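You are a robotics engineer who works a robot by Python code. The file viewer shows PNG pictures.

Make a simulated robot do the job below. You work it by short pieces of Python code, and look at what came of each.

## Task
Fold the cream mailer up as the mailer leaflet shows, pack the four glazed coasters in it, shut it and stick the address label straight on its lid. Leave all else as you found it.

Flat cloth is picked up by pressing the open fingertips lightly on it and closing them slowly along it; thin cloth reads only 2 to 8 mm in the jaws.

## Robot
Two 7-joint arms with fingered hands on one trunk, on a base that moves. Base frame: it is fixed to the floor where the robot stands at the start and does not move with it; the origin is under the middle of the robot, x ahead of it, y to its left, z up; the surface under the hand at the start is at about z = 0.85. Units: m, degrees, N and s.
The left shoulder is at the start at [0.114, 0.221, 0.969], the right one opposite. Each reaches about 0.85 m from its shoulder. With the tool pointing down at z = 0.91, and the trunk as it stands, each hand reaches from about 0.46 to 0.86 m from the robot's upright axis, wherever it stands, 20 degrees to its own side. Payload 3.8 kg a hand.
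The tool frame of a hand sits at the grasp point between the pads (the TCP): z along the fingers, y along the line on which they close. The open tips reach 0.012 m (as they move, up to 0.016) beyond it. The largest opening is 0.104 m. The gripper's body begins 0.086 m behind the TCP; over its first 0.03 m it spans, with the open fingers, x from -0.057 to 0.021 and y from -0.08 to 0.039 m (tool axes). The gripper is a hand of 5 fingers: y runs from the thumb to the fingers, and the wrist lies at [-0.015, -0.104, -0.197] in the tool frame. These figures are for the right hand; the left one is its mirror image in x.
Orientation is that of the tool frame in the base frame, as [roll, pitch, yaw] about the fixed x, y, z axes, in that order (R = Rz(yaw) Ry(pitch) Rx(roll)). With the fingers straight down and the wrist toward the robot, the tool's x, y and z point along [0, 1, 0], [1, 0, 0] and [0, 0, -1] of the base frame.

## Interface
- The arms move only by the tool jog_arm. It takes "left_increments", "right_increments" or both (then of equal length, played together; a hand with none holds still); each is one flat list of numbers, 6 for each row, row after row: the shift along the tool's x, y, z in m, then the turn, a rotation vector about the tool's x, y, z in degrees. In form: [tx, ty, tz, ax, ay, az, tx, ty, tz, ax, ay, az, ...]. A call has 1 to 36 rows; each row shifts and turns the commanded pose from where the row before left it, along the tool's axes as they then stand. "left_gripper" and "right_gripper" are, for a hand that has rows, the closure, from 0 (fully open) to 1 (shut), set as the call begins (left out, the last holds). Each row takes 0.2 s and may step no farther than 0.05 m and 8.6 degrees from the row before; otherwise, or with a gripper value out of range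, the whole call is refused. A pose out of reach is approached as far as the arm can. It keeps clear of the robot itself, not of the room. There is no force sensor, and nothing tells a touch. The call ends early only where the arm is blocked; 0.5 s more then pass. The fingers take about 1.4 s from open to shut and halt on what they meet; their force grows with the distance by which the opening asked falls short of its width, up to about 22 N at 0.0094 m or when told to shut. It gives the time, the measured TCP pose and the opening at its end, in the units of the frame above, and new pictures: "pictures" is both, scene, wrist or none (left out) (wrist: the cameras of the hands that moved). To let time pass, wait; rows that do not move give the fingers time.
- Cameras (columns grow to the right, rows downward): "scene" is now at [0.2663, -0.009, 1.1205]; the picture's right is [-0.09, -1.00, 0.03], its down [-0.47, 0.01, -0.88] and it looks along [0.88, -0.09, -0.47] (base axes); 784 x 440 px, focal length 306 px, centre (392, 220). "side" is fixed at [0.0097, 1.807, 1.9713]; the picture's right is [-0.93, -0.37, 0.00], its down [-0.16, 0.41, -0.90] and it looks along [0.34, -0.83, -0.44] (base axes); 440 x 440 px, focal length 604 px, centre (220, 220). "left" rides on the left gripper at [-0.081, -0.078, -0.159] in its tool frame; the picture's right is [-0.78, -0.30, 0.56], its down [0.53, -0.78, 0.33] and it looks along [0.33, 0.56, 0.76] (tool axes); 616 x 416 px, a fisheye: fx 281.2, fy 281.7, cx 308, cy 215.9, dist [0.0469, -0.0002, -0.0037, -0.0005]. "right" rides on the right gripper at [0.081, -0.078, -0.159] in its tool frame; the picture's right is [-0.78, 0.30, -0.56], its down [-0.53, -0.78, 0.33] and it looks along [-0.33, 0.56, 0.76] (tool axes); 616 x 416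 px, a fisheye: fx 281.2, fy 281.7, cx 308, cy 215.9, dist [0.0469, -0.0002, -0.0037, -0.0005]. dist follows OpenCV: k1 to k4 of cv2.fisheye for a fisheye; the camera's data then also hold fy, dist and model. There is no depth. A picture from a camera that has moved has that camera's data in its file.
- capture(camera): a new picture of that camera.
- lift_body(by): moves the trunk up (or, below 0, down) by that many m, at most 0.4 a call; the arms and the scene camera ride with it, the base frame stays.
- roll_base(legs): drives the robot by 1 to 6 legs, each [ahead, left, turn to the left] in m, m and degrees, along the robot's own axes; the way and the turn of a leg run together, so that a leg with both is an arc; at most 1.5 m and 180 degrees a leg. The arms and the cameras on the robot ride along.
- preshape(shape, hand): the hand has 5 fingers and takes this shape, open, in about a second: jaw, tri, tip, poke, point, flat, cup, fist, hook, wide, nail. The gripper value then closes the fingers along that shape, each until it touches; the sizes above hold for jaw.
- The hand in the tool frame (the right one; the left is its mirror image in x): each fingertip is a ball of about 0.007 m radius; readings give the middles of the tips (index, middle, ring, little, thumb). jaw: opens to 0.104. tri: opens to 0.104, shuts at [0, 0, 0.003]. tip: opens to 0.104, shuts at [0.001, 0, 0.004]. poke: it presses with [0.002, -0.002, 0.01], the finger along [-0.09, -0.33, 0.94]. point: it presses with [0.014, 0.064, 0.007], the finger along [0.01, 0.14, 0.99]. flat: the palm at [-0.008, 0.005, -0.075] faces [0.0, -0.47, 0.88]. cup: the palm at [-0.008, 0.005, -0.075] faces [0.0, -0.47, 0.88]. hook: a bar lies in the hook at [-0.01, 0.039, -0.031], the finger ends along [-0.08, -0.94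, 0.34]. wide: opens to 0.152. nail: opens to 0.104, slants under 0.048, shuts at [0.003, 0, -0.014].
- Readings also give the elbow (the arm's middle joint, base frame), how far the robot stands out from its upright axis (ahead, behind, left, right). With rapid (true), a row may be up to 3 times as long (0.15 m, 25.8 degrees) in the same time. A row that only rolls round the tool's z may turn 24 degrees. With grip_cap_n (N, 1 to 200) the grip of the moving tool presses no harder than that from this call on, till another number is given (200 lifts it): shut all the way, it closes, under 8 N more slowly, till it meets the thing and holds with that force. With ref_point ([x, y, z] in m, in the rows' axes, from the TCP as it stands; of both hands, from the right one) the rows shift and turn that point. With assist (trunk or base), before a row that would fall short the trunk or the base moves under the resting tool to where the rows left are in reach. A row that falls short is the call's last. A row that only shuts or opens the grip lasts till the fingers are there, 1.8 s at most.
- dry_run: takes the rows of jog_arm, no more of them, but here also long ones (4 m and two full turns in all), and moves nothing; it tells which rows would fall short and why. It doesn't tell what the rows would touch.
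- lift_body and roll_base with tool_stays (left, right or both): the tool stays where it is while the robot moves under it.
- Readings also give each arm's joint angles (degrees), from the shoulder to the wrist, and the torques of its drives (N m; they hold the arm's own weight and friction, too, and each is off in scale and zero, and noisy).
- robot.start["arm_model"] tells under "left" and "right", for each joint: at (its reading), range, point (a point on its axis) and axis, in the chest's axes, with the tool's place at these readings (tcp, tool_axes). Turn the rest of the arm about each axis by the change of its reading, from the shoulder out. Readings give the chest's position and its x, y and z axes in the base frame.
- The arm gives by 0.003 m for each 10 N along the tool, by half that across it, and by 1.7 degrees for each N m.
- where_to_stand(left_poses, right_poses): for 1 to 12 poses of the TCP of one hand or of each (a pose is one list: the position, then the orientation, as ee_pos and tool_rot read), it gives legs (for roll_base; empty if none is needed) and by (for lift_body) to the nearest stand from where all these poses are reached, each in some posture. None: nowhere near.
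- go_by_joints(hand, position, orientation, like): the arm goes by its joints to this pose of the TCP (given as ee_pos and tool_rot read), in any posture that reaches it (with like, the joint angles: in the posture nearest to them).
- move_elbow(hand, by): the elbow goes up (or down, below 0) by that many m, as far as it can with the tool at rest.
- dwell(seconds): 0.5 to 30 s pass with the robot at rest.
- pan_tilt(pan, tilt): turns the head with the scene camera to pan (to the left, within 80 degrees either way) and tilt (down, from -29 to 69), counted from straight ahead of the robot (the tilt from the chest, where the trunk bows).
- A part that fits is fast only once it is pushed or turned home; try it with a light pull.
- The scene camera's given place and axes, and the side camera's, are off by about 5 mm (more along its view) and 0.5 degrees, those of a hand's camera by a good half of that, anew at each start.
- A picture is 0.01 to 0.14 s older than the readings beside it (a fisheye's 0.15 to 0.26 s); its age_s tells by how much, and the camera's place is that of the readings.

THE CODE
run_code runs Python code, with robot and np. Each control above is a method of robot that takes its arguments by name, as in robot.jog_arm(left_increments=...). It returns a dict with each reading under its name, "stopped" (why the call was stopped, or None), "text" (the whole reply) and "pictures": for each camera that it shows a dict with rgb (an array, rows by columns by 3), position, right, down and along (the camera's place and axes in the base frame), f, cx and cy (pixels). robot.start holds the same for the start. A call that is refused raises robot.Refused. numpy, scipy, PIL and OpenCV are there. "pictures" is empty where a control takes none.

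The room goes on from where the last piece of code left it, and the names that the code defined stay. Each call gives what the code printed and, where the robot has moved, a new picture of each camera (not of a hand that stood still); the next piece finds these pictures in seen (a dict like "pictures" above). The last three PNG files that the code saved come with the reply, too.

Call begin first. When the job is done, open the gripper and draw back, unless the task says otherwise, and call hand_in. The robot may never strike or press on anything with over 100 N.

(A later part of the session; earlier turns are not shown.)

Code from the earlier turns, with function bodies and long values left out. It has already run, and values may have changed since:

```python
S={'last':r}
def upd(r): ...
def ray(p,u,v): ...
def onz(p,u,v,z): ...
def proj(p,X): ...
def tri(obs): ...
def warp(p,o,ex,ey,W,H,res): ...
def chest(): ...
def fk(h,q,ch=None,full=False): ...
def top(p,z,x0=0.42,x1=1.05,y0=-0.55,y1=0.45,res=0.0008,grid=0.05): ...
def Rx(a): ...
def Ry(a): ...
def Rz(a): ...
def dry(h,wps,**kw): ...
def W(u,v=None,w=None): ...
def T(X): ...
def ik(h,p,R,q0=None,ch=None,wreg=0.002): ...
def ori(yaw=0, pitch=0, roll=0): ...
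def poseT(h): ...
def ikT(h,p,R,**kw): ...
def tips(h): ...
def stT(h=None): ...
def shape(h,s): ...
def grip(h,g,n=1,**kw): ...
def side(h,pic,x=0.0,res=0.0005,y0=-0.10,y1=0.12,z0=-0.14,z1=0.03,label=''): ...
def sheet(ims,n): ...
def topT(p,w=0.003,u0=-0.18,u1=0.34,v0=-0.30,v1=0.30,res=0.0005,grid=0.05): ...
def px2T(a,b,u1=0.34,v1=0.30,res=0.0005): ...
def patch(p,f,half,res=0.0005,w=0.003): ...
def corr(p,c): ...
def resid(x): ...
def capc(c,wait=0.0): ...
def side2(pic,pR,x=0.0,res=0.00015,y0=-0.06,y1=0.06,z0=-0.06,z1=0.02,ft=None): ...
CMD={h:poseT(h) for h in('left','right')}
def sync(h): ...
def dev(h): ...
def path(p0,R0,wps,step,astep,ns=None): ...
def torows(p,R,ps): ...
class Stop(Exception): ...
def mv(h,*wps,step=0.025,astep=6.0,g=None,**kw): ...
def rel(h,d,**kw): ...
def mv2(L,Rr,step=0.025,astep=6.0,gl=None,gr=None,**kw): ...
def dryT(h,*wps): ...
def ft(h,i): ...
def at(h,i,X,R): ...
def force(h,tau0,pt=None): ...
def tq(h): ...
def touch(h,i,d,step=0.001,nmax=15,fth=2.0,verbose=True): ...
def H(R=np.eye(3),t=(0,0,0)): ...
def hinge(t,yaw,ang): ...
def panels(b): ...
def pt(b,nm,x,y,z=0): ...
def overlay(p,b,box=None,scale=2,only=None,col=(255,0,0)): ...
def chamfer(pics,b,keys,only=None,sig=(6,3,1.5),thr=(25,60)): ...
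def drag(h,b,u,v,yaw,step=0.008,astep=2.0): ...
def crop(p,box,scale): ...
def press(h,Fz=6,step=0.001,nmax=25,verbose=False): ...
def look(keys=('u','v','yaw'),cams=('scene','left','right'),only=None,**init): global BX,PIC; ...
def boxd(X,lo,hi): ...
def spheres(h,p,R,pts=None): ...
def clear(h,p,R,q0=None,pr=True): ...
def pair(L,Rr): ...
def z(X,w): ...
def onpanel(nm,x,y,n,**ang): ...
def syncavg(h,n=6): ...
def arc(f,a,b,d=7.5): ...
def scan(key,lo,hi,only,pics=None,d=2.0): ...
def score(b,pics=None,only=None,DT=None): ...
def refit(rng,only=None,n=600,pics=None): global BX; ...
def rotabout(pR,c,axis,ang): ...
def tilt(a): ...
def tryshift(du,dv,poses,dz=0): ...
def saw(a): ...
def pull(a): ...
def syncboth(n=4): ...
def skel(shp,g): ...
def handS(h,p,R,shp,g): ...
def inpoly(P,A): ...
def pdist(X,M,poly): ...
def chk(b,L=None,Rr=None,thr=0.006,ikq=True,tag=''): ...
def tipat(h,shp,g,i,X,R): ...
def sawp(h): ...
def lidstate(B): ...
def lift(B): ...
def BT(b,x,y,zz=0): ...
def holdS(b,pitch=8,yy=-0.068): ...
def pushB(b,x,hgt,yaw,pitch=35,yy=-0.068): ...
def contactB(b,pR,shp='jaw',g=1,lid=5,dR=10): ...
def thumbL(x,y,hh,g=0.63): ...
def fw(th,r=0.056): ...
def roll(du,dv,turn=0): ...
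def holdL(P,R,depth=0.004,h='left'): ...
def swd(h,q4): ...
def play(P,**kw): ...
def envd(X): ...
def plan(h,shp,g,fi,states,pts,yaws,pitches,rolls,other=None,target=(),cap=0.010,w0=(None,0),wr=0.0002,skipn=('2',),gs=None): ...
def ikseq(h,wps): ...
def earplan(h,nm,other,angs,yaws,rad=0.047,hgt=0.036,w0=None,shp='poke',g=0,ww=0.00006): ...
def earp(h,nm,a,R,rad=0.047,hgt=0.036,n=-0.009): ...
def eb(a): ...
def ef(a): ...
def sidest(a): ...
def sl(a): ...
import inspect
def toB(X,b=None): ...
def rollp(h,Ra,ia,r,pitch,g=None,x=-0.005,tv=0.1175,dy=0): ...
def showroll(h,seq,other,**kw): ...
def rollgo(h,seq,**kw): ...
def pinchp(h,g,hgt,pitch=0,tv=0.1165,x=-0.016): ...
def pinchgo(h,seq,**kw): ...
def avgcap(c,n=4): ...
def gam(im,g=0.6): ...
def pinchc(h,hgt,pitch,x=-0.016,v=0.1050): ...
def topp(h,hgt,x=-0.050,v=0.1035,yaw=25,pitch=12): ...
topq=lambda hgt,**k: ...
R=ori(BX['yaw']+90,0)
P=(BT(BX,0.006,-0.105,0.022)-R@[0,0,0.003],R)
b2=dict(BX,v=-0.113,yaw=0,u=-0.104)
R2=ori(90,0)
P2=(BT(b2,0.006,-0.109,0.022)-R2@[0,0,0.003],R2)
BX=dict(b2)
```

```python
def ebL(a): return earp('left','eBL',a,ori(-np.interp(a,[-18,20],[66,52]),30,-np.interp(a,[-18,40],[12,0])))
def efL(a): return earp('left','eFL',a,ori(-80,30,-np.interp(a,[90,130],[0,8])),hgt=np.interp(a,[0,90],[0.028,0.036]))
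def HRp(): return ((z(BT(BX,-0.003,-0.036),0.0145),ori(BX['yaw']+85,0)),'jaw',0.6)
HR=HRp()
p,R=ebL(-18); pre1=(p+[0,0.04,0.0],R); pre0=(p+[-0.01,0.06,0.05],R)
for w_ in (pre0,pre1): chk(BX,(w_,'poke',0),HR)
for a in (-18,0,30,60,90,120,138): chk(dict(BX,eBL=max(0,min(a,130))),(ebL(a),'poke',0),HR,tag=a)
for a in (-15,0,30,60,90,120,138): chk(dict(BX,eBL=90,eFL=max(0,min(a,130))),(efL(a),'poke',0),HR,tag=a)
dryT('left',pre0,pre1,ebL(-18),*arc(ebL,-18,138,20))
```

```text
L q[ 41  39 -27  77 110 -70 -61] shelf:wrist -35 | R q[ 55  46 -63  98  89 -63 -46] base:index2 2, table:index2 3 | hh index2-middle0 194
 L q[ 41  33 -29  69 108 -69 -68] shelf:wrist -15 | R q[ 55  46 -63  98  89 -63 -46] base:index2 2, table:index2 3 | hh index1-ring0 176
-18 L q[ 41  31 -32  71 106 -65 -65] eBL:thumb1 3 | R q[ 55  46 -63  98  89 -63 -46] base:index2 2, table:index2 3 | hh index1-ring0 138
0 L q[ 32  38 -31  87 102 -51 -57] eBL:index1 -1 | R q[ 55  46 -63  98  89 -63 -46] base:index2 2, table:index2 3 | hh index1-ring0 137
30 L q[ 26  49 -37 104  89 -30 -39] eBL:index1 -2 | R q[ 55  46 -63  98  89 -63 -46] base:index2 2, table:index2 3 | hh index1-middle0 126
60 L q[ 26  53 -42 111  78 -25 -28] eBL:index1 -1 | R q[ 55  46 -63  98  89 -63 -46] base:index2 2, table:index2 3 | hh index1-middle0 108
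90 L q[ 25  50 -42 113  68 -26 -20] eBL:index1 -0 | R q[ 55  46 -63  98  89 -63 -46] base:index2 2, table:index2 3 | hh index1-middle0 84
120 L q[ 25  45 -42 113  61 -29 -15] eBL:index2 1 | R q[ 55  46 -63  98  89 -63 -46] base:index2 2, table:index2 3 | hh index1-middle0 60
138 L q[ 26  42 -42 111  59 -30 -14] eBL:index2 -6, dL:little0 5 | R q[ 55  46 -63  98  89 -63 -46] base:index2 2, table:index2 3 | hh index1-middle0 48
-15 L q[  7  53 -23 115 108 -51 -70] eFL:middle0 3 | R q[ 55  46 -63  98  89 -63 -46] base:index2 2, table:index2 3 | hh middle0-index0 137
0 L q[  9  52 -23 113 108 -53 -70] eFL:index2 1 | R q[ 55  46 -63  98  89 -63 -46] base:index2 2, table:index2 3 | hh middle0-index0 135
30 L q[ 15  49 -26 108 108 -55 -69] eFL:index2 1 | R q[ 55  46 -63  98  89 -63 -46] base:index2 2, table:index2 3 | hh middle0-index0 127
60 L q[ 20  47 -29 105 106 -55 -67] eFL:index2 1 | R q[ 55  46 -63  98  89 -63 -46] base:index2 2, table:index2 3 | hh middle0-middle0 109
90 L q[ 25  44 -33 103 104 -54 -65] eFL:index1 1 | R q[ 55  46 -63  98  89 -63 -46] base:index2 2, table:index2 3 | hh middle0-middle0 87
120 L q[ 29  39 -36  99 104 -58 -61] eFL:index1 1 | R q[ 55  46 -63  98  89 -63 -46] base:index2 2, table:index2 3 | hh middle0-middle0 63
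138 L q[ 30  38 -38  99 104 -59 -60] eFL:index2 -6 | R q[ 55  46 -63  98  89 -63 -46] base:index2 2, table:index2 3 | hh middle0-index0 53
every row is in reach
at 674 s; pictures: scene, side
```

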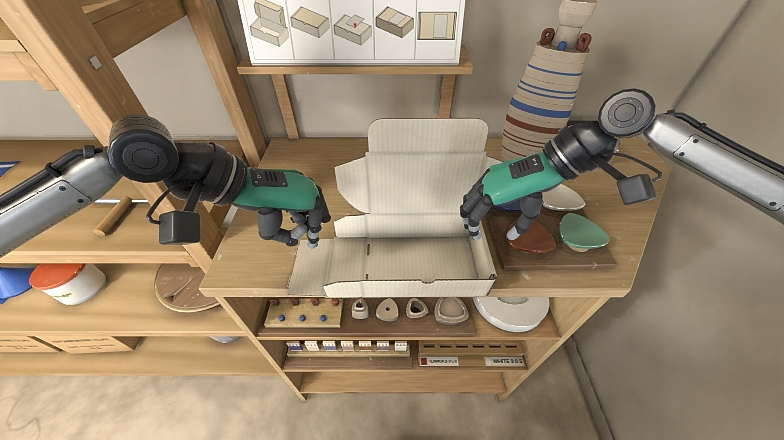

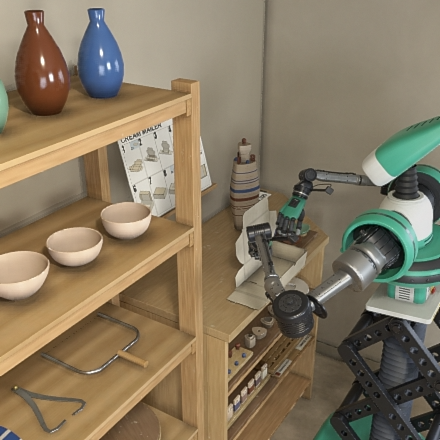

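```python
def chkpath(h,b,wps,shp,g,other,step=0.02,thr=0.005,start=None):
    ps=path(*(start or CMD[h]),wps,step,10)
    worst={}
    for k,(p,R) in enumerate(ps):
        X,r,nm=handS(h,p,R,shp,g)
        D={kk:pdist(X,*v)-r for kk,v in panels(b).items() if not kk.startswith('slot')}
        D.update(shelf=boxd(X,[-0.065,0.318,-1],[1,2,2])-r,ledge=boxd(X,[0.225,-0.225,0.19],[1,0.27,0.235])-r,vase=np.hypot(X[:,0]-0.176,X[:,1]+0.37)-0.075-r,coast=boxd(X,[-0.115,-0.48,0],[0.11,-0.262,0.04])-r,table=boxd(X,[-0.158,-0.8,-1],[0.33,0.287,0])-r)
        if other is not None:
            Y,r2,_=handS('left' if h=='right' else 'right',*other[0],other[1],other[2]); D['hand']=(np.linalg.norm(X[:,None]-Y,axis=-1)-r2).min(1)-r
        for kk,v in D.items():
            if v.min()<(thr if kk not in('shelf','ledge','vase','hand','coast') else thr+0.015) and v.min()<worst.get(kk,(1,))[0]: worst[kk]=(v.min(),nm[int(v.argmin())],k)
    print(len(ps),'steps',{k:(round(v[0]*1000),v[1],v[2]) for k,v in worst.items()})
preA=tipat('left','poke',0,0,BT(BX,0.03,0.195,0.075),ori(-54,25,0)); preB=tipat('left','poke',0,0,BT(BX,0.088,0.188,0.038),ori(-56,30,-8))
chkpath('left',BX,[preA,preB,ebL(-18)],'poke',0,HR)
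ikseq('left',[preA,preB,ebL(-18)])
for w_ in (preA,preB): chk(BX,(w_,'poke',0),HR)
```

```text
12 steps {'shelf': (18, 'wrist', 8), 'eBL': (3, 'thumb1', 11)}
[ 27  61 -35 112  91 -34 -34] [ 33  43 -32  86 107 -49 -58] [ 42  33 -36  71 109 -62 -65]
 L q[ 27  61 -35 112  91 -34 -34]  | R q[ 55  46 -63  98  89 -63 -46] base:index2 2, table:index2 3 | hh index1-middle0 168
 L q[ 31  40 -28  86 103 -51 -58] shelf:wrist 3 | R q[ 55  46 -63  98  89 -63 -46] base:index2 2, table:index2 3 | hh index1-middle0 174
at 674 s; pictures: none, as the robot has not moved
```

```python
mv('right',(z(HR[0][0],0.10),HR[0][1]))
mv('left',preA,preB,ebL(-18),step=0.018)
mv('left',*arc(ebL,-18,6,4))
look(None); refit(dict(u=0.004,v=0.003,yaw=2,eBL=6),n=400)
print('flap corner u',pt(BX,'iL',0.043,0.063)[0],pt(BX,'iL',0.043,-0.063)[0])
sheet([overlay(PIC['scene'],BX,(240,100,640,340),2),overlay(PIC['left'],BX,None,1.3).crop((0,30,800,510))],1).save('b.png')
```

```text
r [-0.1067 -0.1475  0.0982] dev [ 1.   1.1 -1.8] [0.  0.1 0. ] w 0.0398 q [ 62  47 -58 103  93 -71 -40]
l [-0.0161  0.0422  0.0384] dev [-1.6  1.   0.6] [-0.1  0.2 -0.2] w 0.0 q [ 43  34 -38  72 111 -62 -66]
l [-0.0359  0.0459  0.0389] dev [-1.1 -0.8 -0.1] [-0.3 -0.1  0. ] w 0.0 q [ 33  44 -37  92 105 -42 -55]
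{'u': -0.1096, 'v': -0.1129, 'yaw': 3.1828, 'eBL': 3.2754} score 0.49
flap corner u -0.18477313306528287 -0.05896749101107036
at 680 s; pictures: scene, right, left, side, b.png
```

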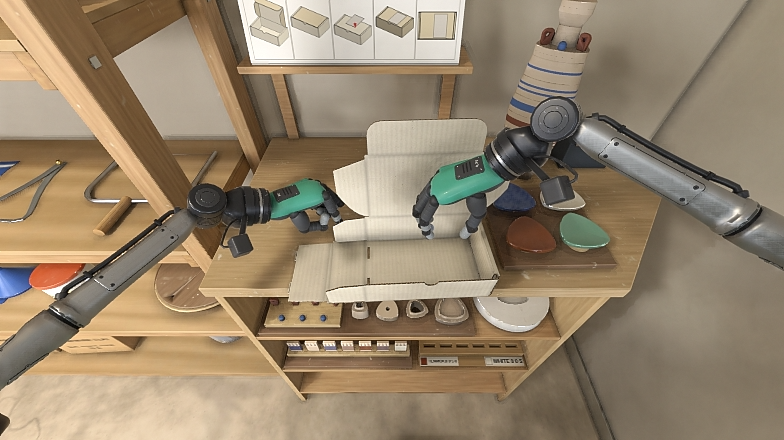

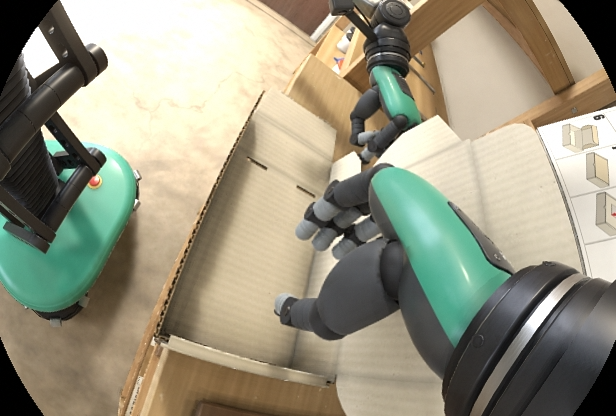

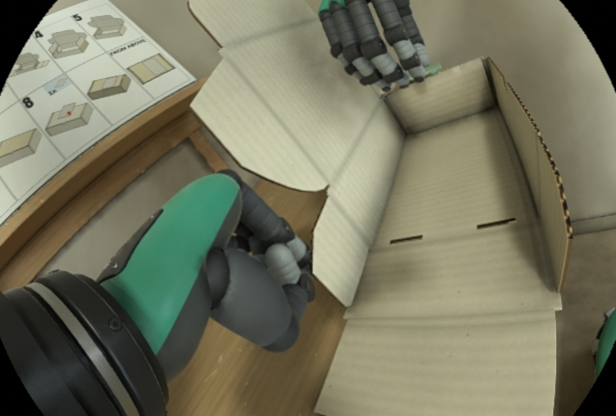

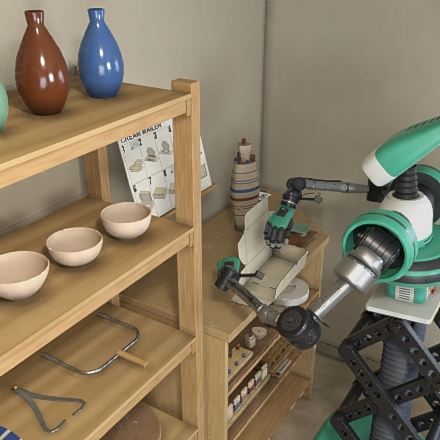

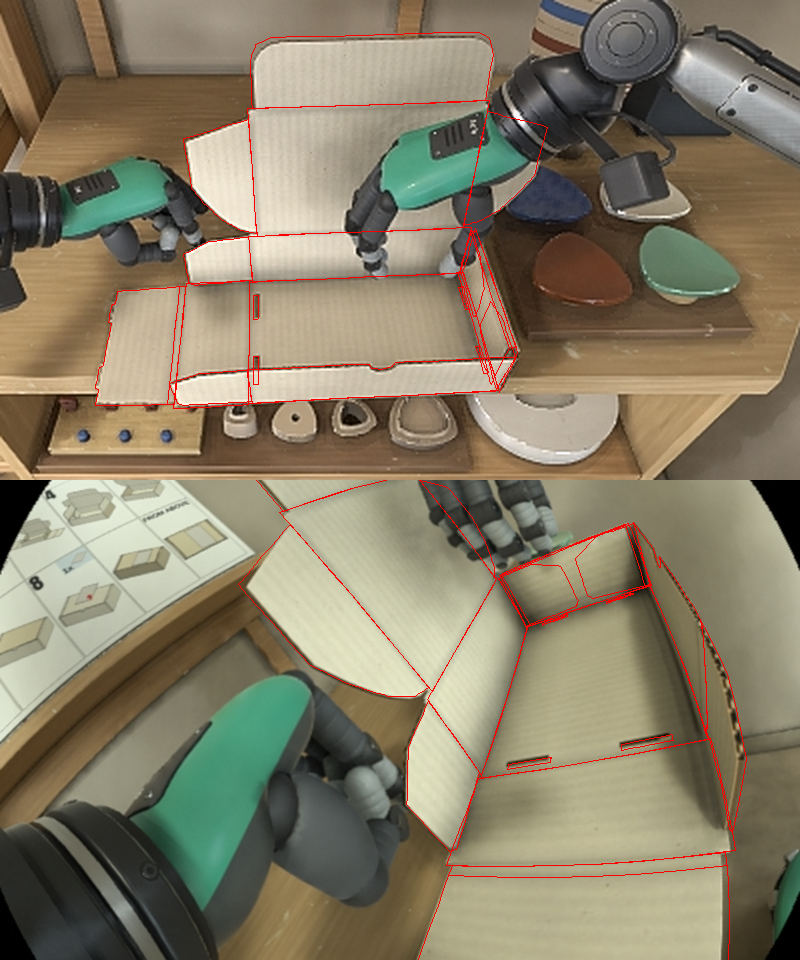

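```python
HR=HRp()
tRh=holdL(HR[0][0],HR[0][1],depth=0.0035,h='right'); print(np.round(toB(tips('right')),4))
mv('left',*arc(ebL,4,138,6)); upd(robot.dwell(seconds=0.8))
mv('left',*arc(ebL,138,70,8))
BX.update(eBL=90); look(None); refit(dict(u=0.002,v=0.002,yaw=1,eBL=15,B=3),n=300)
sheet([overlay(PIC['scene'],BX,(240,100,640,340),2),overlay(PIC['right'],BX,(200,40,450,190),3.2)],1).save('b.png')
```

```text
r [-0.1105 -0.1497  0.0179] dev [ 0.1 -0.7 -1.1] [ 0.2  0.1 -0.4] w 0.0398 q [ 56  46 -62  98  91 -65 -48]
r [-0.1095 -0.1491  0.0149] dev [ 1.1 -0.  11.4] [-0.1 -0.2 -0.5] w 0.0427 q [ 56  45 -62  97  90 -64 -49]
hold F [-2.5 -3.5 19.2]
[[-0.0049 -0.008   0.0113]
 [ 0.012  -0.0093  0.0108]
 [ 0.0277 -0.011   0.0139]
 [ 0.0435 -0.0101  0.0266]
 [-0.0046 -0.0661  0.0122]]
l [-0.0843 -0.031   0.0408] dev [ 0.  -1.2 -0.6] [-0.1  0.1 -0.2] w 0.0 q [ 27  44 -44 112  58 -29 -13]
l [-0.0894  0.0248  0.0397] dev [ 0.9  1.4 -1.9] [-0.1  0.2 -0.2] w 0.0 q [ 26  54 -43 113  75 -23 -24]
{'u': -0.1087, 'v': -0.1125, 'yaw': 2.9979, 'eBL': 95.0747, 'B': 87.371} score 0.47
at 694 s; pictures: scene, right, left, side, b.png
```

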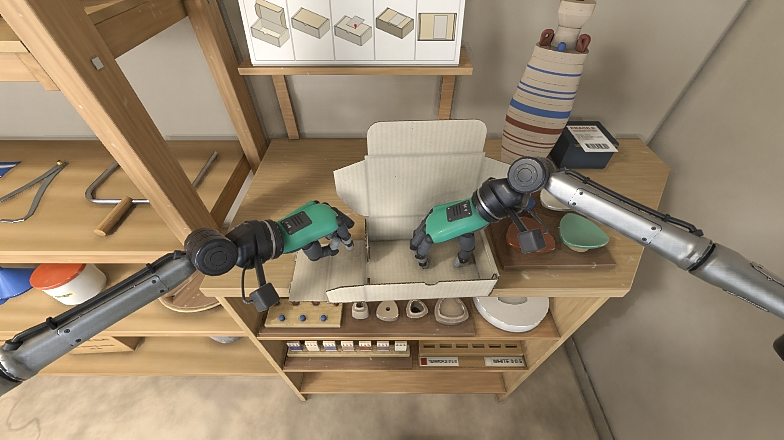

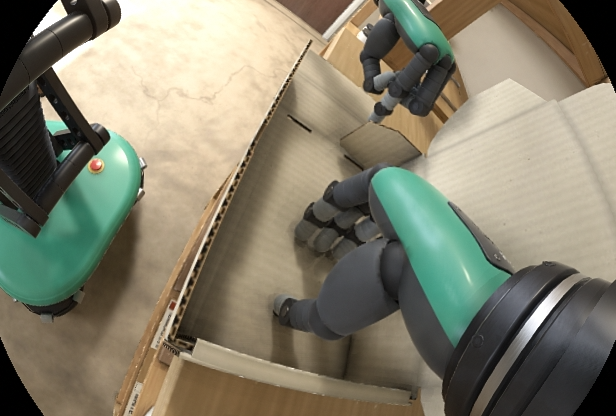

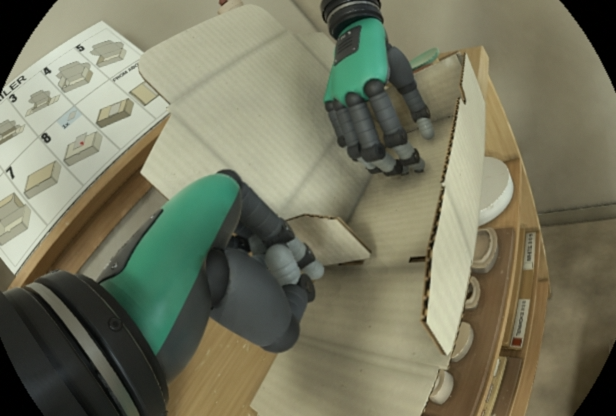

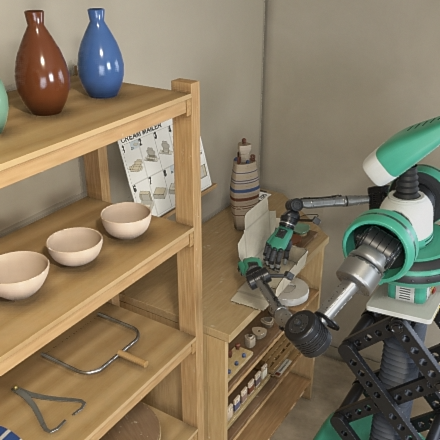

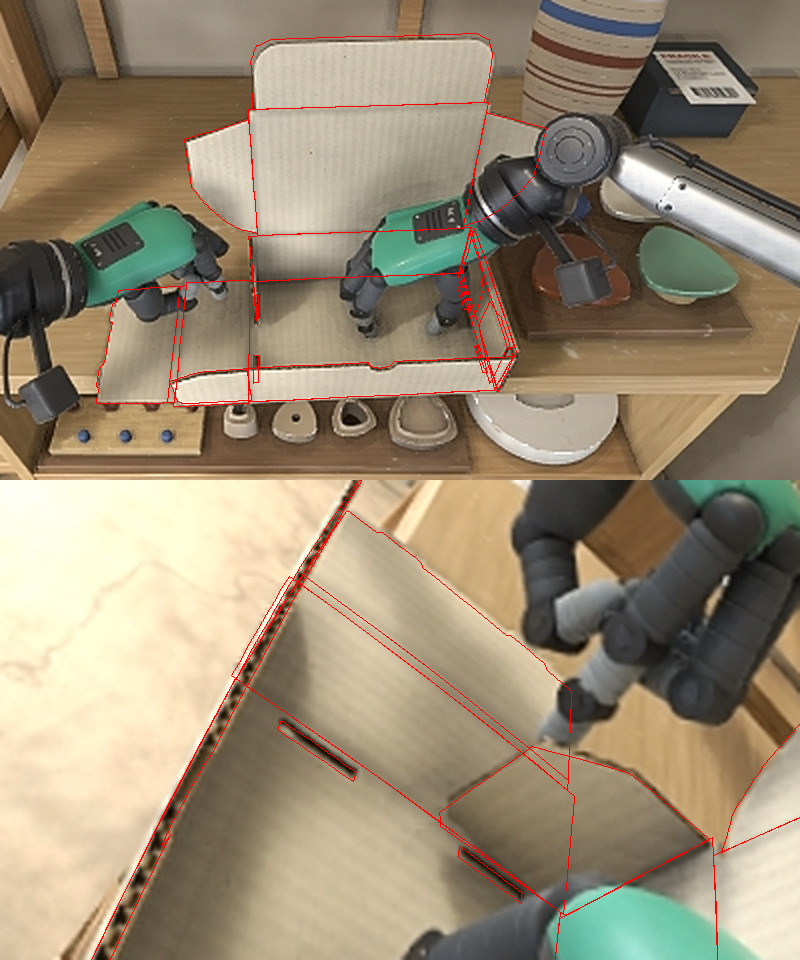

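```python
w1=tipat('left','poke',0,0,BT(BX,0.0,0.195,0.05),ori(-62,30,0)); w2=tipat('left','poke',0,0,BT(BX,-0.095,0.195,0.045),ori(-78,30,0))
chkpath('left',BX,[w1,w2,efL(-18)],'poke',0,HR); ikseq('left',[w1,w2,efL(-18)])
mv('left',w1,w2,efL(-18),step=0.02)
mv('left',*arc(efL,-18,135,6)); upd(robot.dwell(seconds=0.8))
mv('left',*arc(efL,135,70,8))
BX.update(eFL=90); look(None); refit(dict(u=0.002,v=0.002,yaw=1,eBL=6,eFL=15,F=3),n=400)
sheet([overlay(PIC['scene'],BX,(240,100,640,340),2),overlay(PIC['right'],BX,(200,40,450,190),3.2)],1).save('b.png')
```

```text
12 steps {'eFL': (4, 'middle0', 11)}
[ 10  57 -22 112 106 -39 -58] [ -4  61 -12 119 117 -50 -74] [  5  54 -23 117 107 -50 -69]
l [-0.2074  0.0339  0.0279] dev [ 0.2 -0.8 -1.4] [-0.1 -0.2  0.1] w 0.0 q [ 11  61 -32 117 116 -42 -73]
l [-0.1411 -0.0318  0.0407] dev [ 0.6 -1.  -1.8] [ 0.1 -0.1  0.3] w 0.0 q [ 33  42 -43 100 108 -54 -61]
l [-0.1418  0.0202  0.0393] dev [ 1.5 -0.5 -1.8] [-0.2  0.1 -0.1] w 0.0 q [ 26  51 -38 105 112 -50 -69]
{'u': -0.1094, 'v': -0.1125, 'yaw': 2.6577, 'eBL': 97.1558, 'eFL': 89.8371, 'F': 83.9108} score 0.49
at 706 s; pictures: scene, left, side, b.png
```

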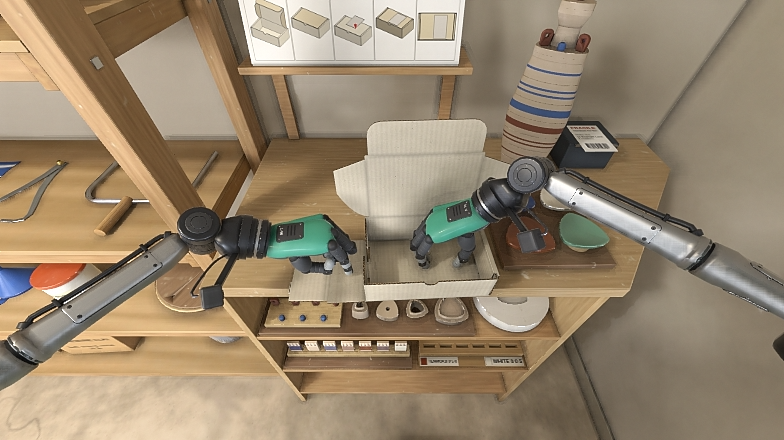

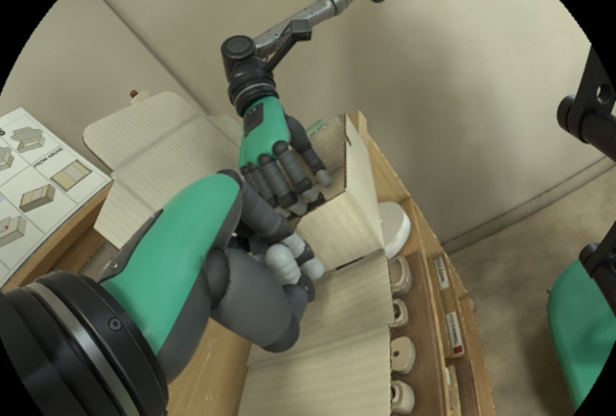

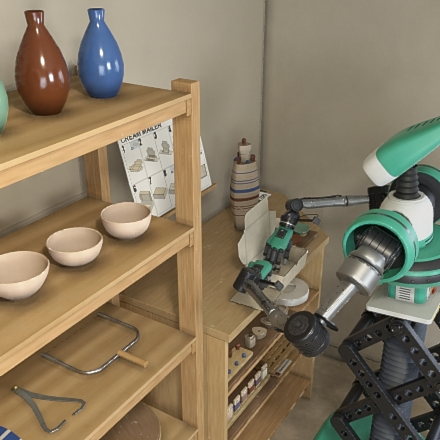

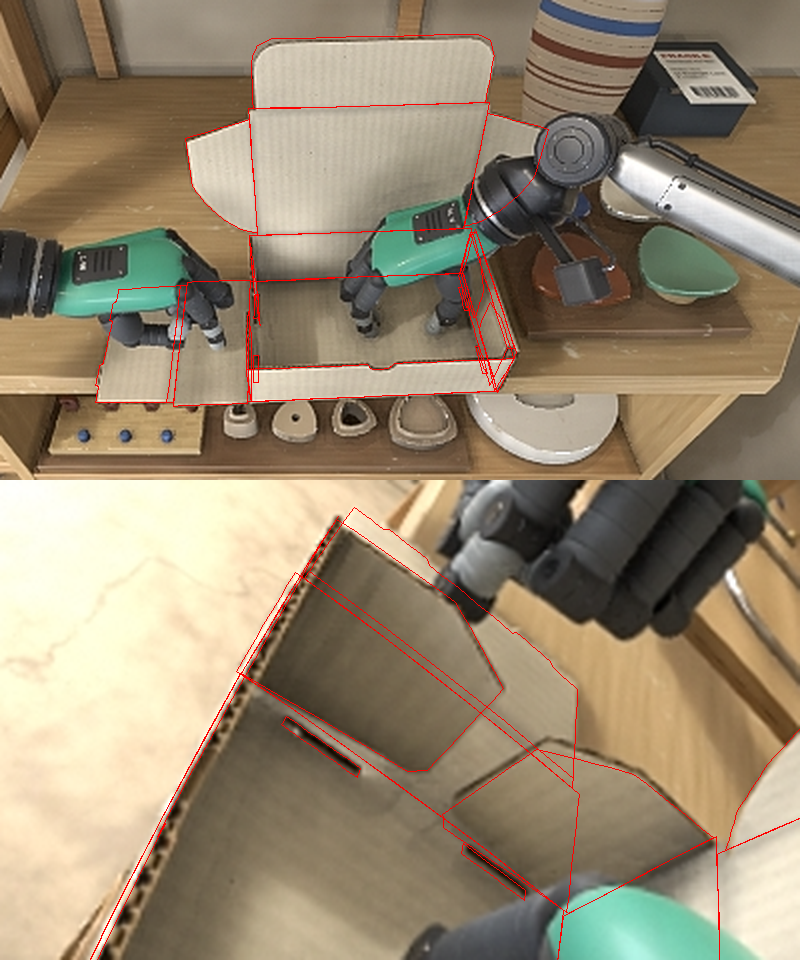

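```python
BX.update(eBL=95,eFL=90,yaw=2.8,u=-0.1092)
def sideL(a): return dict(BX,L=a,iL=min(a,35)*0.4)
def slL(a):
    x=np.interp(a,[0,8,25],[0.053,0.052,0.035]); X=pt(sideL(a),'iL',0.043,x,-0.0095)
    return tipat('left','nail',0.5,4,X,ori(-np.interp(a,[5,40],[47,75]),np.interp(a,[20,70],[38,25])))
p0,R0=slL(-1.5)
wps=[(p0+[-0.025,0,0.06],R0),(p0+[-0.025,0,-0.002],R0),(p0+[-0.001,0,-0.002],R0)]
pk=(np.array([-0.155,0.075,0.075]),ori(-62,34))
chkpath('left',BX,[pk],'poke',0,HR); chkpath('left',BX,wps,'nail',0.5,HR,start=pk); chk(BX,(pk,'nail',0.5),HR)
ikseq('left',[pk]+wps+arc(slL,-1.5,88,12))
for a in [5,15,30,50,70,85]: chk(sideL(a),(slL(a),'nail',0.5),HR,ikq=False,tag=a)
dryT('left',pk,*wps,*arc(slL,-1.5,85,15))
```

```text
4 steps {}
8 steps {}
 L q[  4  68 -22 121 120 -28 -66]  | R q[ 55  45 -62  97  90 -65 -49] base:index2 2, table:index2 3 | hh index1-palm 147
[  4  68 -22 121 120 -28 -66] [-21  69  -9 130 119  -6 -69] [-20  54 -13 121 118 -15 -81] [-12  54 -17 117 116 -15 -78] [-10  58 -16 119 118 -18 -74] [ -1  59 -18 116 119 -30 -73] [ 11  58 -23 114 117 -40 -68] [ 20  57 -28 113 113 -47 -63] [ 25  56 -32 115 106 -47 -53] [ 31  54 -36 117  99 -49 -44] [ 35  51 -39 117  93 -50 -38] [ 37  48 -41 117  89 -50 -34]
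5 L  iL:thumb2 1 | R  base:index2 2, table:index2 3 | hh index1-middle0 148
15 L  iL:thumb2 1 | R  base:index2 2, table:index2 3 | hh index1-middle0 143
30 L  iL:thumb2 1 | R  base:index2 2, table:index2 3 | hh index1-middle0 133
50 L  iL:thumb2 1 | R  base:index2 2, table:index2 3 | hh index1-palm 107
70 L  iL:thumb2 1 | R  base:index2 2, table:index2 3 | hh index1-palm 78
85 L  iL:thumb2 1 | R  base:index2 2, table:index2 3 | hh index1-palm 60
every row is in reach
at 706 s; pictures: scene, side
```

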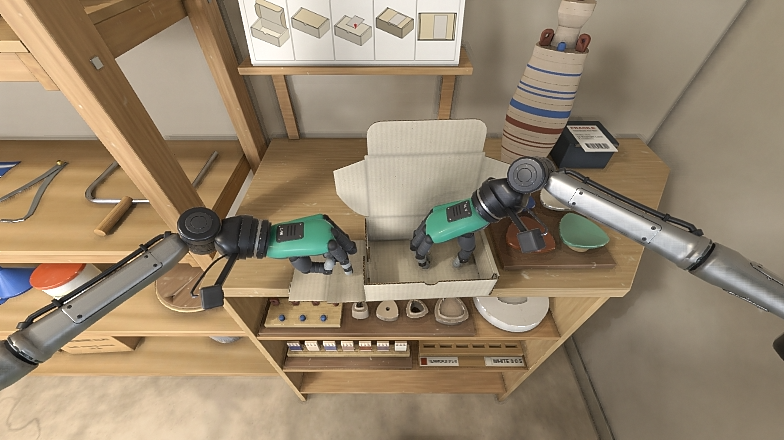

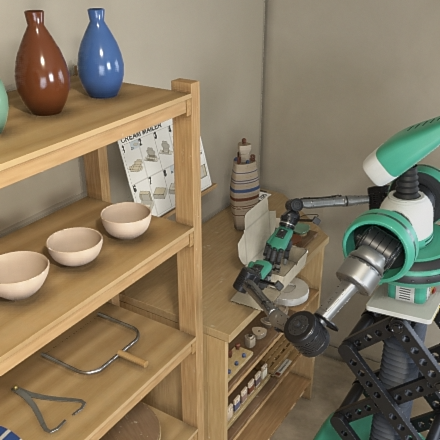

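```python
mv('left',pk); shape('left','nail'); grip('left',0.5); print(S['left_width'],S['left_fingertips'][4])
mv('left',*wps[:2],step=0.015); mv('left',wps[2],step=0.008)
mv('left',*arc(slL,-1.5,25,4))
look(None); b=sideL(25)
sheet([overlay(PIC['scene'],b,(240,100,640,340),2),overlay(PIC['left'],b,None,1.3).crop((0,30,800,510))],1).save('b.png')
```

```text
l [-0.1527  0.0757  0.0725] dev [ 2.3  0.7 -2.5] [-0.1 -0.   0.1] w 0.0 q [  5  68 -24 121 121 -27 -68]
0.0526 [-0.0004, -0.034, -0.0119]
l [-0.1757  0.0845 -0.0041] dev [ 1.4  1.5 -0.5] [-0.4 -0.3  0.2] w 0.0524 q [-19  55 -14 120 123 -14 -86]
l [-0.1524  0.0848 -0.0052] dev [ 0.7  1.8 -1.6] [-0.3 -0.3  0.1] w 0.0524 q [-12  55 -18 117 121 -14 -82]
l [-0.1415  0.0714  0.0561] dev [-0.9  1.2 -1.2] [-0.1 -0.   0.2] w 0.0524 q [  5  61 -22 115 121 -32 -73]
at 715 s; pictures: scene, left, side, b.png
```

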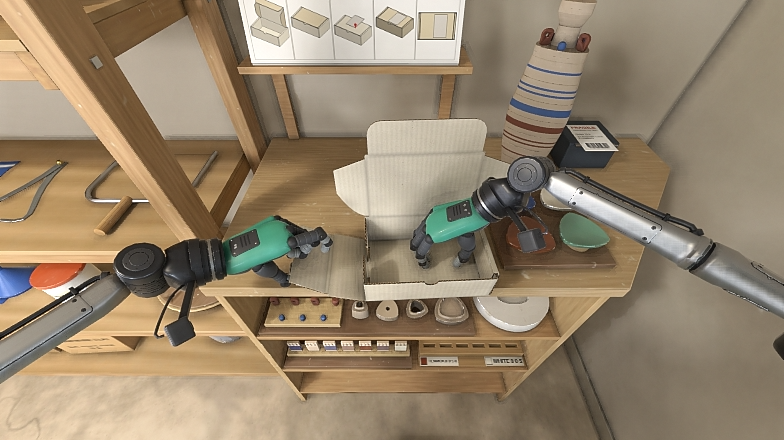

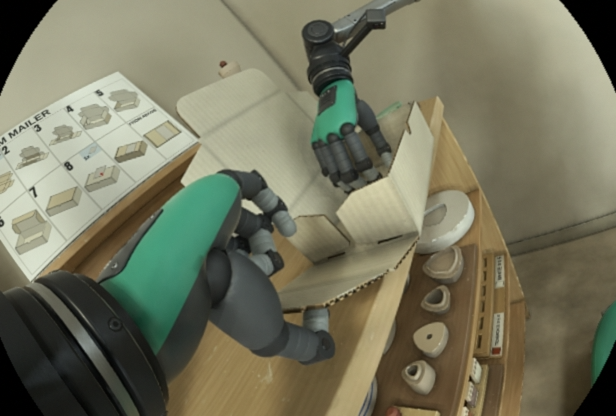

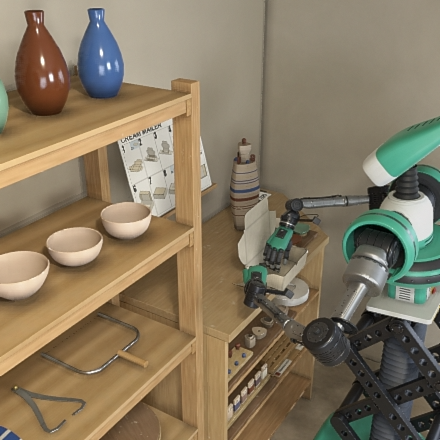

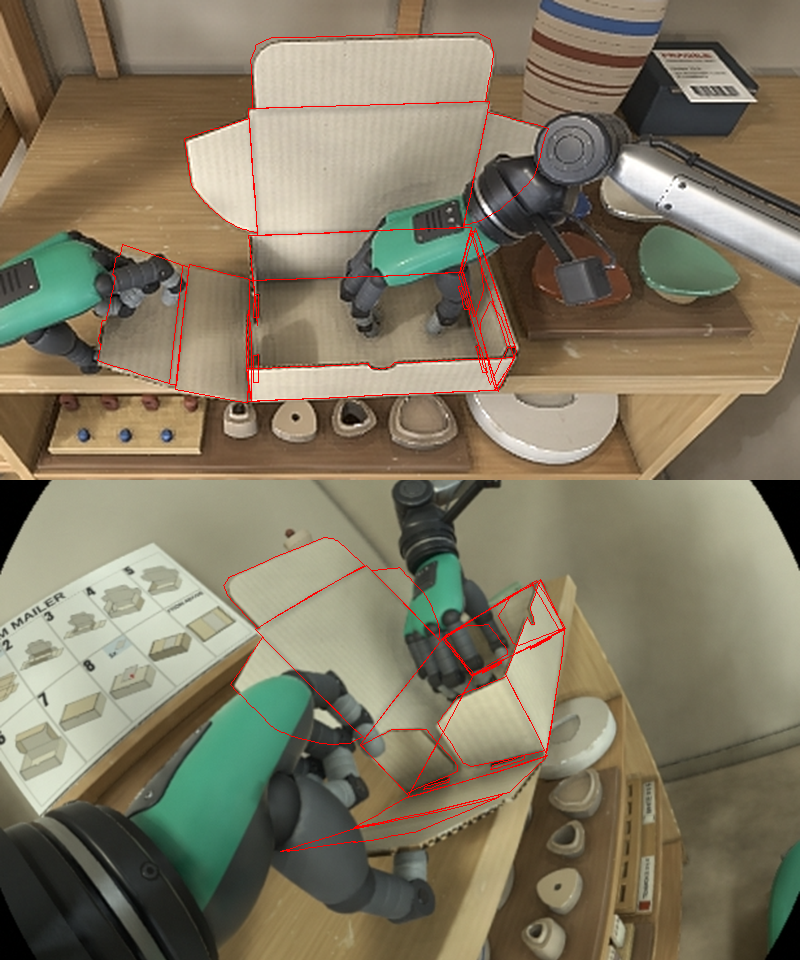

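```python
mv('left',*arc(slL,25,88,5)); upd(robot.dwell(seconds=0.5)); Ia=capc('right')
mv('left',*arc(slL,88,38,7))
rel('left',[-0.005,0.025,0.0]); rel('left',[-0.01,0.01,0.05])
BX.update(L=45,iL=7)
look(None); refit(dict(L=10,iL=10,u=0.002,v=0.002,yaw=1,eFL=4,eBL=4),n=400)
sheet([overlay(PIC['scene'],BX,(240,100,640,340),2),crop(Ia,(200,10,450,190),3.2).crop((0,0,800,480))],1).save('b.png')
for a,dy in [((36,8,0.056,45,0.5),-14),((44,8,0.056,45,0.5),-14),((62,17,0.053,42,0.5),-10),((75,18,0.051,38,0.5),-6),((87,18,0.049,35,0.5),-3),((88,50,0.048,33,0.5),0),((89,105,0.046,23),0),((89,135,0.046,11),0)]:
    showroll('left',[a],HR,dy=dy)
```

```text
l [-0.1403 -0.0347  0.1169] dev [ 1.  -0.1 -0.8] [ 0.  -0.1 -0.3] w 0.0513 q [ 40  50 -45 117  91 -47 -35]
l [-0.1435  0.051   0.0786] dev [ 1.4 -1.5 -1.6] [-0.3 -0.1 -0.1] w 0.0512 q [ 19  59 -30 112 119 -43 -68]
l [-0.1494  0.0776  0.0777] dev [ 0.5  0.1 -2.5] [-0.3 -0.1  0. ] w 0.0512 q [ 14  62 -25 112 123 -45 -72]
l [-0.1592  0.0871  0.1283] dev [ 0.6 -0.4 -1.9] [-0.  -0.2  0.1] w 0.0512 q [ 13  70 -20 118 129 -44 -69]
{'L': 44.7641, 'iL': 3.9017, 'u': -0.1081, 'v': -0.1125, 'yaw': 3.0169, 'eFL': 89.2367, 'eBL': 93.7352} score 0.53
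(36, 8, 0.056, 45, 0.5) g 0.5 finger [-0.005  0.211  0.075] thumb [-0.027  0.255  0.028]
     L q[  5  55 -15 100 138 -56 -93] iL:index1 -8 | R q[ 55  45 -62  97  90 -65 -49] base:index2 2, table:index2 3 | hh index2-middle0 182
(44, 8, 0.056, 45, 0.5) g 0.5 finger [-0.005  0.2    0.089] thumb [-0.027  0.244  0.042]
     L q[  5  56 -16 102 137 -54 -91] iL:index1 -7 | R q[ 55  45 -62  97  90 -65 -49] base:index2 2, table:index2 3 | hh index2-middle0 173
(62, 17, 0.053, 42, 0.5) g 0.5 finger [-0.005  0.159  0.114] thumb [-0.025  0.207  0.069]
     L q[ 16  56 -24 106 131 -52 -81] iL:index2 -3 | R q[ 55  45 -62  97  90 -65 -49] base:index2 2, table:index2 3 | hh index2-palm 143
(75, 18, 0.051, 38, 0.5) g 0.5 finger [-0.005  0.132  0.12 ] thumb [-0.022  0.184  0.079]
     L q[ 25  54 -30 106 125 -54 -74] iL:index2 -1 | R q[ 55  45 -62  97  90 -65 -49] base:index2 2, table:index2 3 | hh index2-palm 118
(87, 18, 0.049, 35, 0.5) g 0.5 finger [-0.005  0.107  0.121] thumb [-0.019  0.162  0.083]
     L q[ 31  51 -35 105 119 -56 -69] iL:index2 -0 | R q[ 55  45 -62  97  90 -65 -49] base:index2 2, table:index2 3 | hh middle2-palm 94
(88, 50, 0.048, 33, 0.5) g 0.5 finger [-0.005  0.079  0.109] thumb [-0.016  0.136  0.073]
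     L q[ 35  46 -39 102 115 -58 -67] iL:middle2 1 | R q[ 55  45 -62  97  90 -65 -49] base:index2 2, table:index2 3 | hh middle2-palm 64
(89, 105, 0.046, 23) g 0.53 finger [-0.005  0.058  0.066] thumb [-0.016  0.117  0.042]
     L q[ 40  42 -46 101 101 -58 -58] eFL:thumb2 3, L:thumb2 -0, iL:middle2 1 | R q[ 55  45 -62  97  90 -65 -49] base:index2 2, table:index2 3 | hh ring2-middle0 34
(89, 135, 0.046, 11) g 0.63 finger [-0.005  0.065  0.042] thumb [-0.016  0.118  0.032]
     L q[ 44  40 -50 102  88 -64 -47] eFL:thumb2 3, L:thumb2 0, iL:middle2 1 | R q[ 55  45 -62  97  90 -65 -49] base:index2 2, table:index2 3 | hh middle1-middle0 30
at 723 s; pictures: scene, left, side, b.png
```

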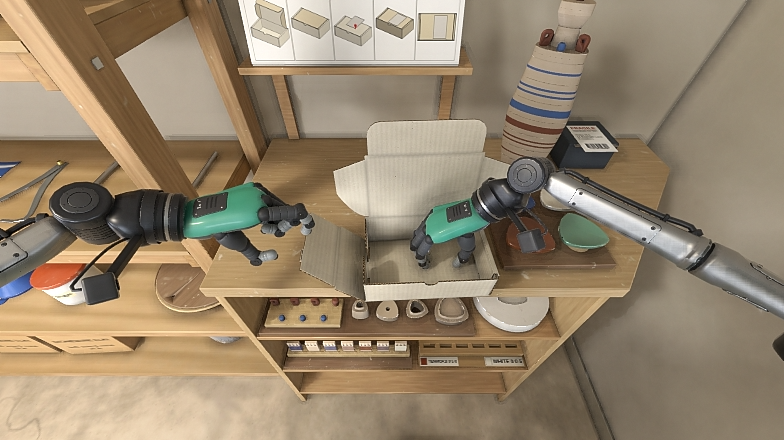

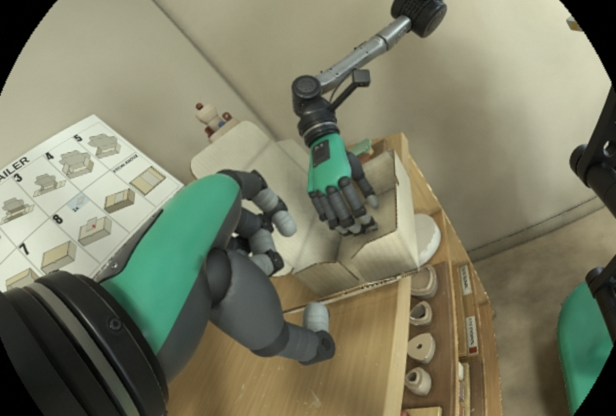

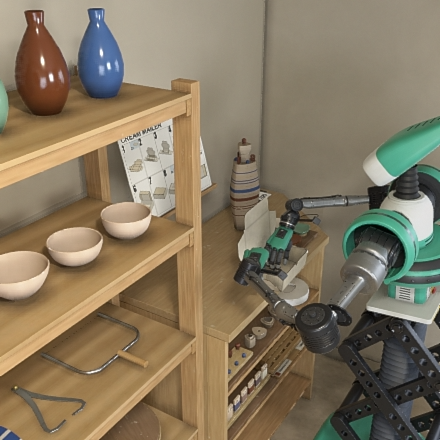

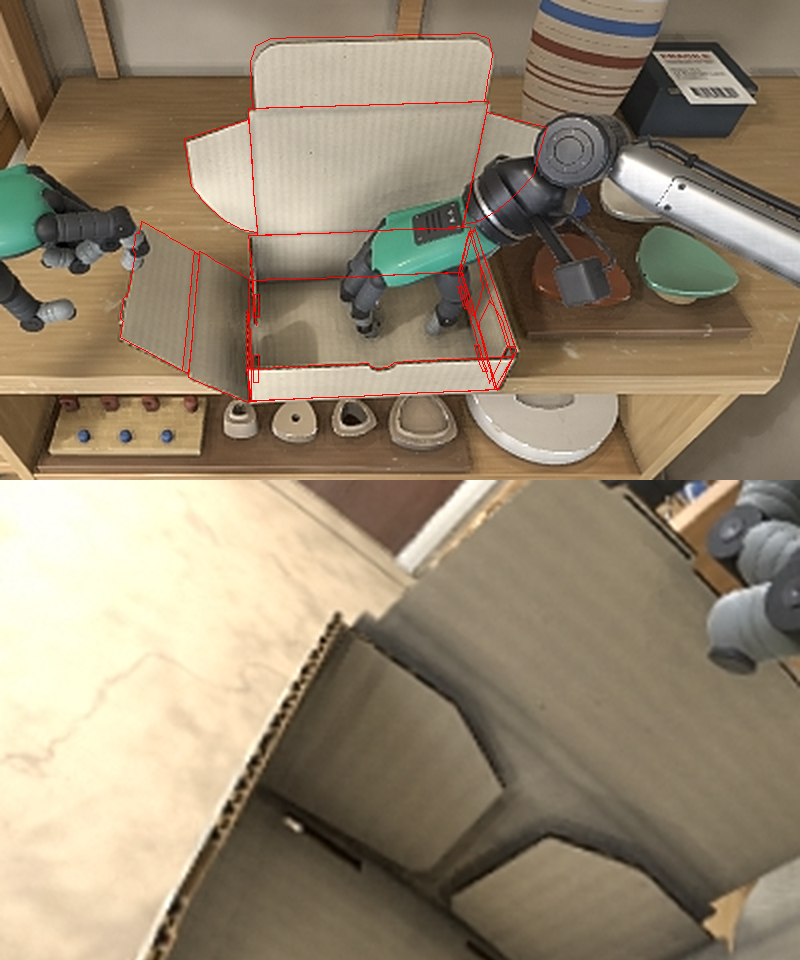

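```python
BX.update(u=-0.1087,yaw=2.9)
CMD['left']=(CMD['left'][0]+[0.0005,0,-0.0016],CMD['left'][1])
P0=rollp('left',36,6,0.057,45,0.5,dy=-10)[0]; pre=(P0[0]+[-0.005,0.015,0.06],P0[1])
A=[rollp('left',*a,dy=dy)[0] for a,dy in [((44,6,0.057,45,0.5),-10),((52,14,0.056,44,0.5),-9),((62,17,0.054,42,0.5),-7),((75,18,0.052,38,0.5),-4),((87,18,0.050,35,0.5),-1),((88,35,0.049,34,0.5),0),((88,50,0.049,33,0.5),0),((88,63,0.049,32,0.5),0),((88,75,0.049,30,0.5),0)]]
chkpath('left',BX,[pre],'jaw',0.0,HR); chkpath('left',BX,[P0],'jaw',0.5,HR,start=pre)
mv('left',pre); shape('left','jaw'); grip('left',0.5,grip_cap_n=200)
mv('left',P0,step=0.015); mv('left',*A,step=0.012)
rollgo('left',[(89,90,0.049,28),(89,105,0.049,23),(89,120,0.050,17),(89,135,0.051,11)])
BX.update(L=89,iL=135)
look(None); refit(dict(L=4,iL=10,u=0.002,v=0.002,yaw=1,F=3,B=3),n=300)
sheet([overlay(PIC['scene'],BX,(240,100,640,340),2),overlay(PIC['right'],BX,(200,10,450,190),3.2).crop((0,96,800,576))],1).save('b.png')
```

```text
3 steps {}
4 steps {}
l [-0.1432  0.1387  0.1132] dev [2.7 1.2 0.4] [-0.  -0.4  0.2] w 0.0512 q [  8  62 -13 102 143 -61 -89]
l [-0.1404  0.1225  0.0514] dev [ 0.5 -0.  -1.4] [ 0.2 -0.1  0.2] w 0.0517 q [ 10  54 -19  95 138 -61 -94]
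l [-0.1268 -0.022   0.079 ] dev [ 2.6 -1.9  0.1] [-0.3 -0.   0.3] w 0.0524 q [ 39  45 -44 101 111 -55 -65]
(89, 90, 0.049, 28) g 0.49 w 0.053 dev [ 1.7 -0.8  0. ] mid/thumb [[-0.0027, 0.0527, 0.079], [-0.0143, 0.1154, 0.0467]]
(89, 105, 0.049, 23) g 0.5 w 0.0521 dev [ 0.4 -0.5  0. ] mid/thumb [[-0.0045, 0.0533, 0.0654], [-0.0155, 0.1165, 0.0387]]
(89, 120, 0.05, 17) g 0.54 w 0.0485 dev [1.7 0.5 2. ] mid/thumb [[-0.0032, 0.0555, 0.0528], [-0.0149, 0.1181, 0.0345]]
(89, 135, 0.051, 11) g 0.59 w 0.0424 dev [ 1.8  2.  -1.6] mid/thumb [[-0.0036, 0.0624, 0.0373], [-0.0137, 0.1186, 0.0258]]
{'L': 91.1914, 'iL': 137.4511, 'u': -0.1092, 'v': -0.1127, 'yaw': 2.5484, 'F': 86.2784, 'B': 87.18} score 0.44
at 737 s; pictures: scene, left, side, b.png
```

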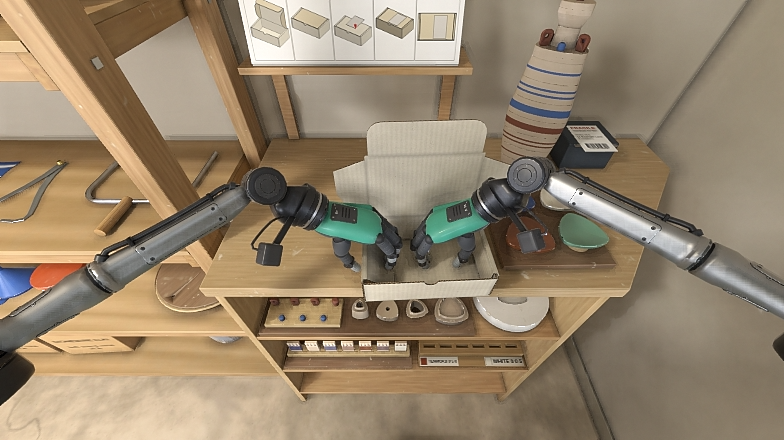

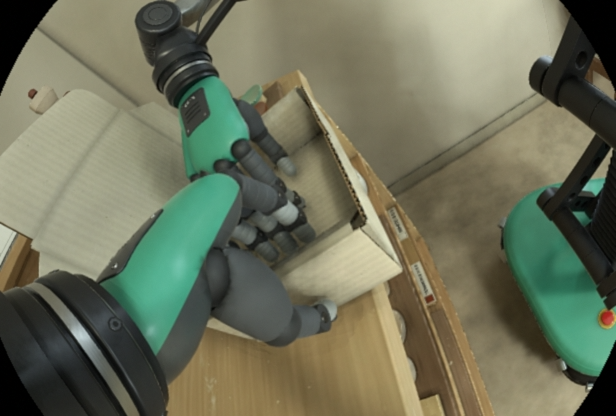

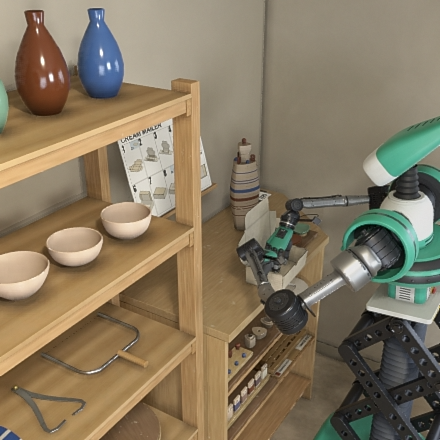

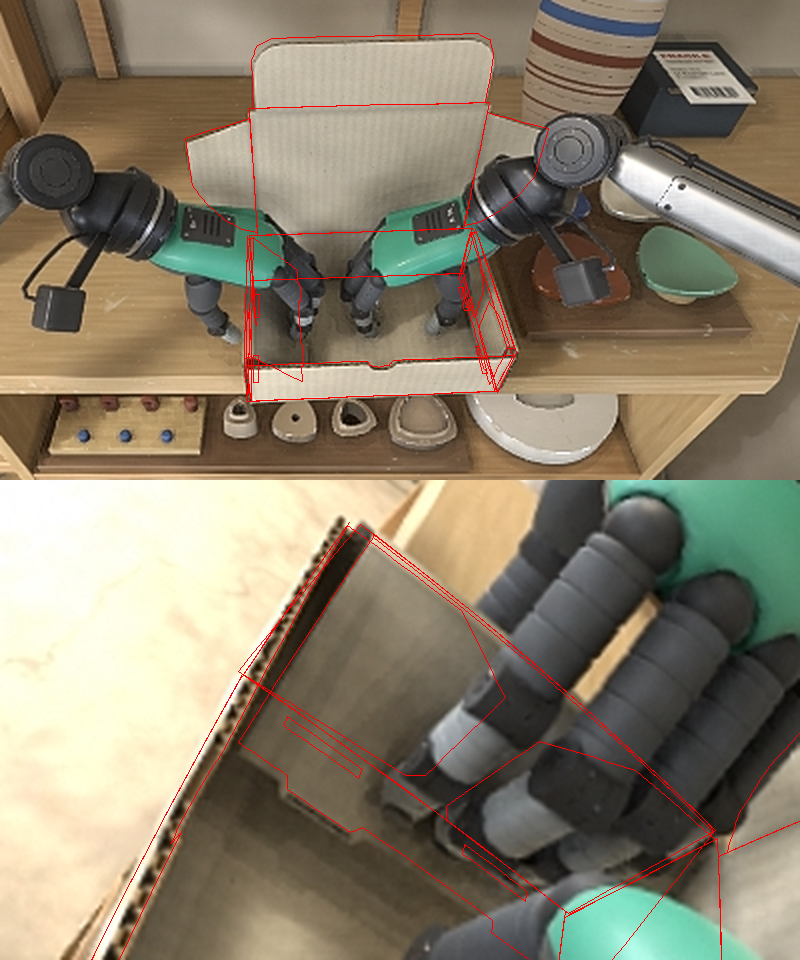

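```python
BX.update(u=-0.109,yaw=2.7)
CMD['left']=(CMD['left'][0]+[0.0012,0,0],CMD['left'][1])
rollgo('left',[(89,148,0.051,6)])
pinchgo('left',[(0.73,0.0215,2),(0.78,0.0195,1),(0.83,0.0185,0),(0.88,0.018,0),(0.92,0.0175,0)],tv=0.1160)
upd(robot.dwell(seconds=0.5)); I1=avgcap('right',2)
pinchgo('left',[(0.96,0.0165,0)],tv=0.1150)
upd(robot.dwell(seconds=0.5)); I2=avgcap('right',2); print(S['left_width'],np.round(toB(tips('left'))[[1,4]],4).tolist())
sheet([gam(crop(i,(270,40,390,180),6),0.7) for i in (I1,I2)],2).save('a.png')
```

```text
(89, 148, 0.051, 6) g 0.68 w 0.0365 dev [-0.1  0.1  1. ] mid/thumb [[-0.0052, 0.0682, 0.0303], [-0.0161, 0.1153, 0.0264]]
(0.73, 0.0215, 2) w 0.0267 dev [-0.2  1.7  1.9] mid/thumb [[-0.0051, 0.076, 0.0239], [-0.0162, 0.1148, 0.0242]]
(0.78, 0.0195, 1) w 0.0257 dev [-0.4  1.9  1.1] mid/thumb [[-0.0059, 0.0803, 0.0214], [-0.0165, 0.1141, 0.0222]]
(0.83, 0.0185, 0) w 0.0219 dev [-0.5 -0.3  2.7] mid/thumb [[-0.0062, 0.0822, 0.0208], [-0.0159, 0.1135, 0.0222]]
(0.88, 0.018, 0) w 0.0194 dev [ 0.3 -2.4  2.4] mid/thumb [[-0.0045, 0.0849, 0.0202], [-0.0153, 0.1121, 0.0223]]
(0.92, 0.0175, 0) w 0.0137 dev [0.  0.7 1.2] mid/thumb [[-0.0054, 0.0933, 0.0181], [-0.0155, 0.1123, 0.0213]]
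(0.96, 0.0165, 0) w 0.0103 dev [ 0.5 -0.1  1.9] mid/thumb [[-0.0047, 0.0944, 0.0183], [-0.0149, 0.1136, 0.0205]]
0.0096 [[-0.0046, 0.0943, 0.0183], [-0.0148, 0.1137, 0.0192]]
at 744 s; pictures: scene, left, side, a.png
```

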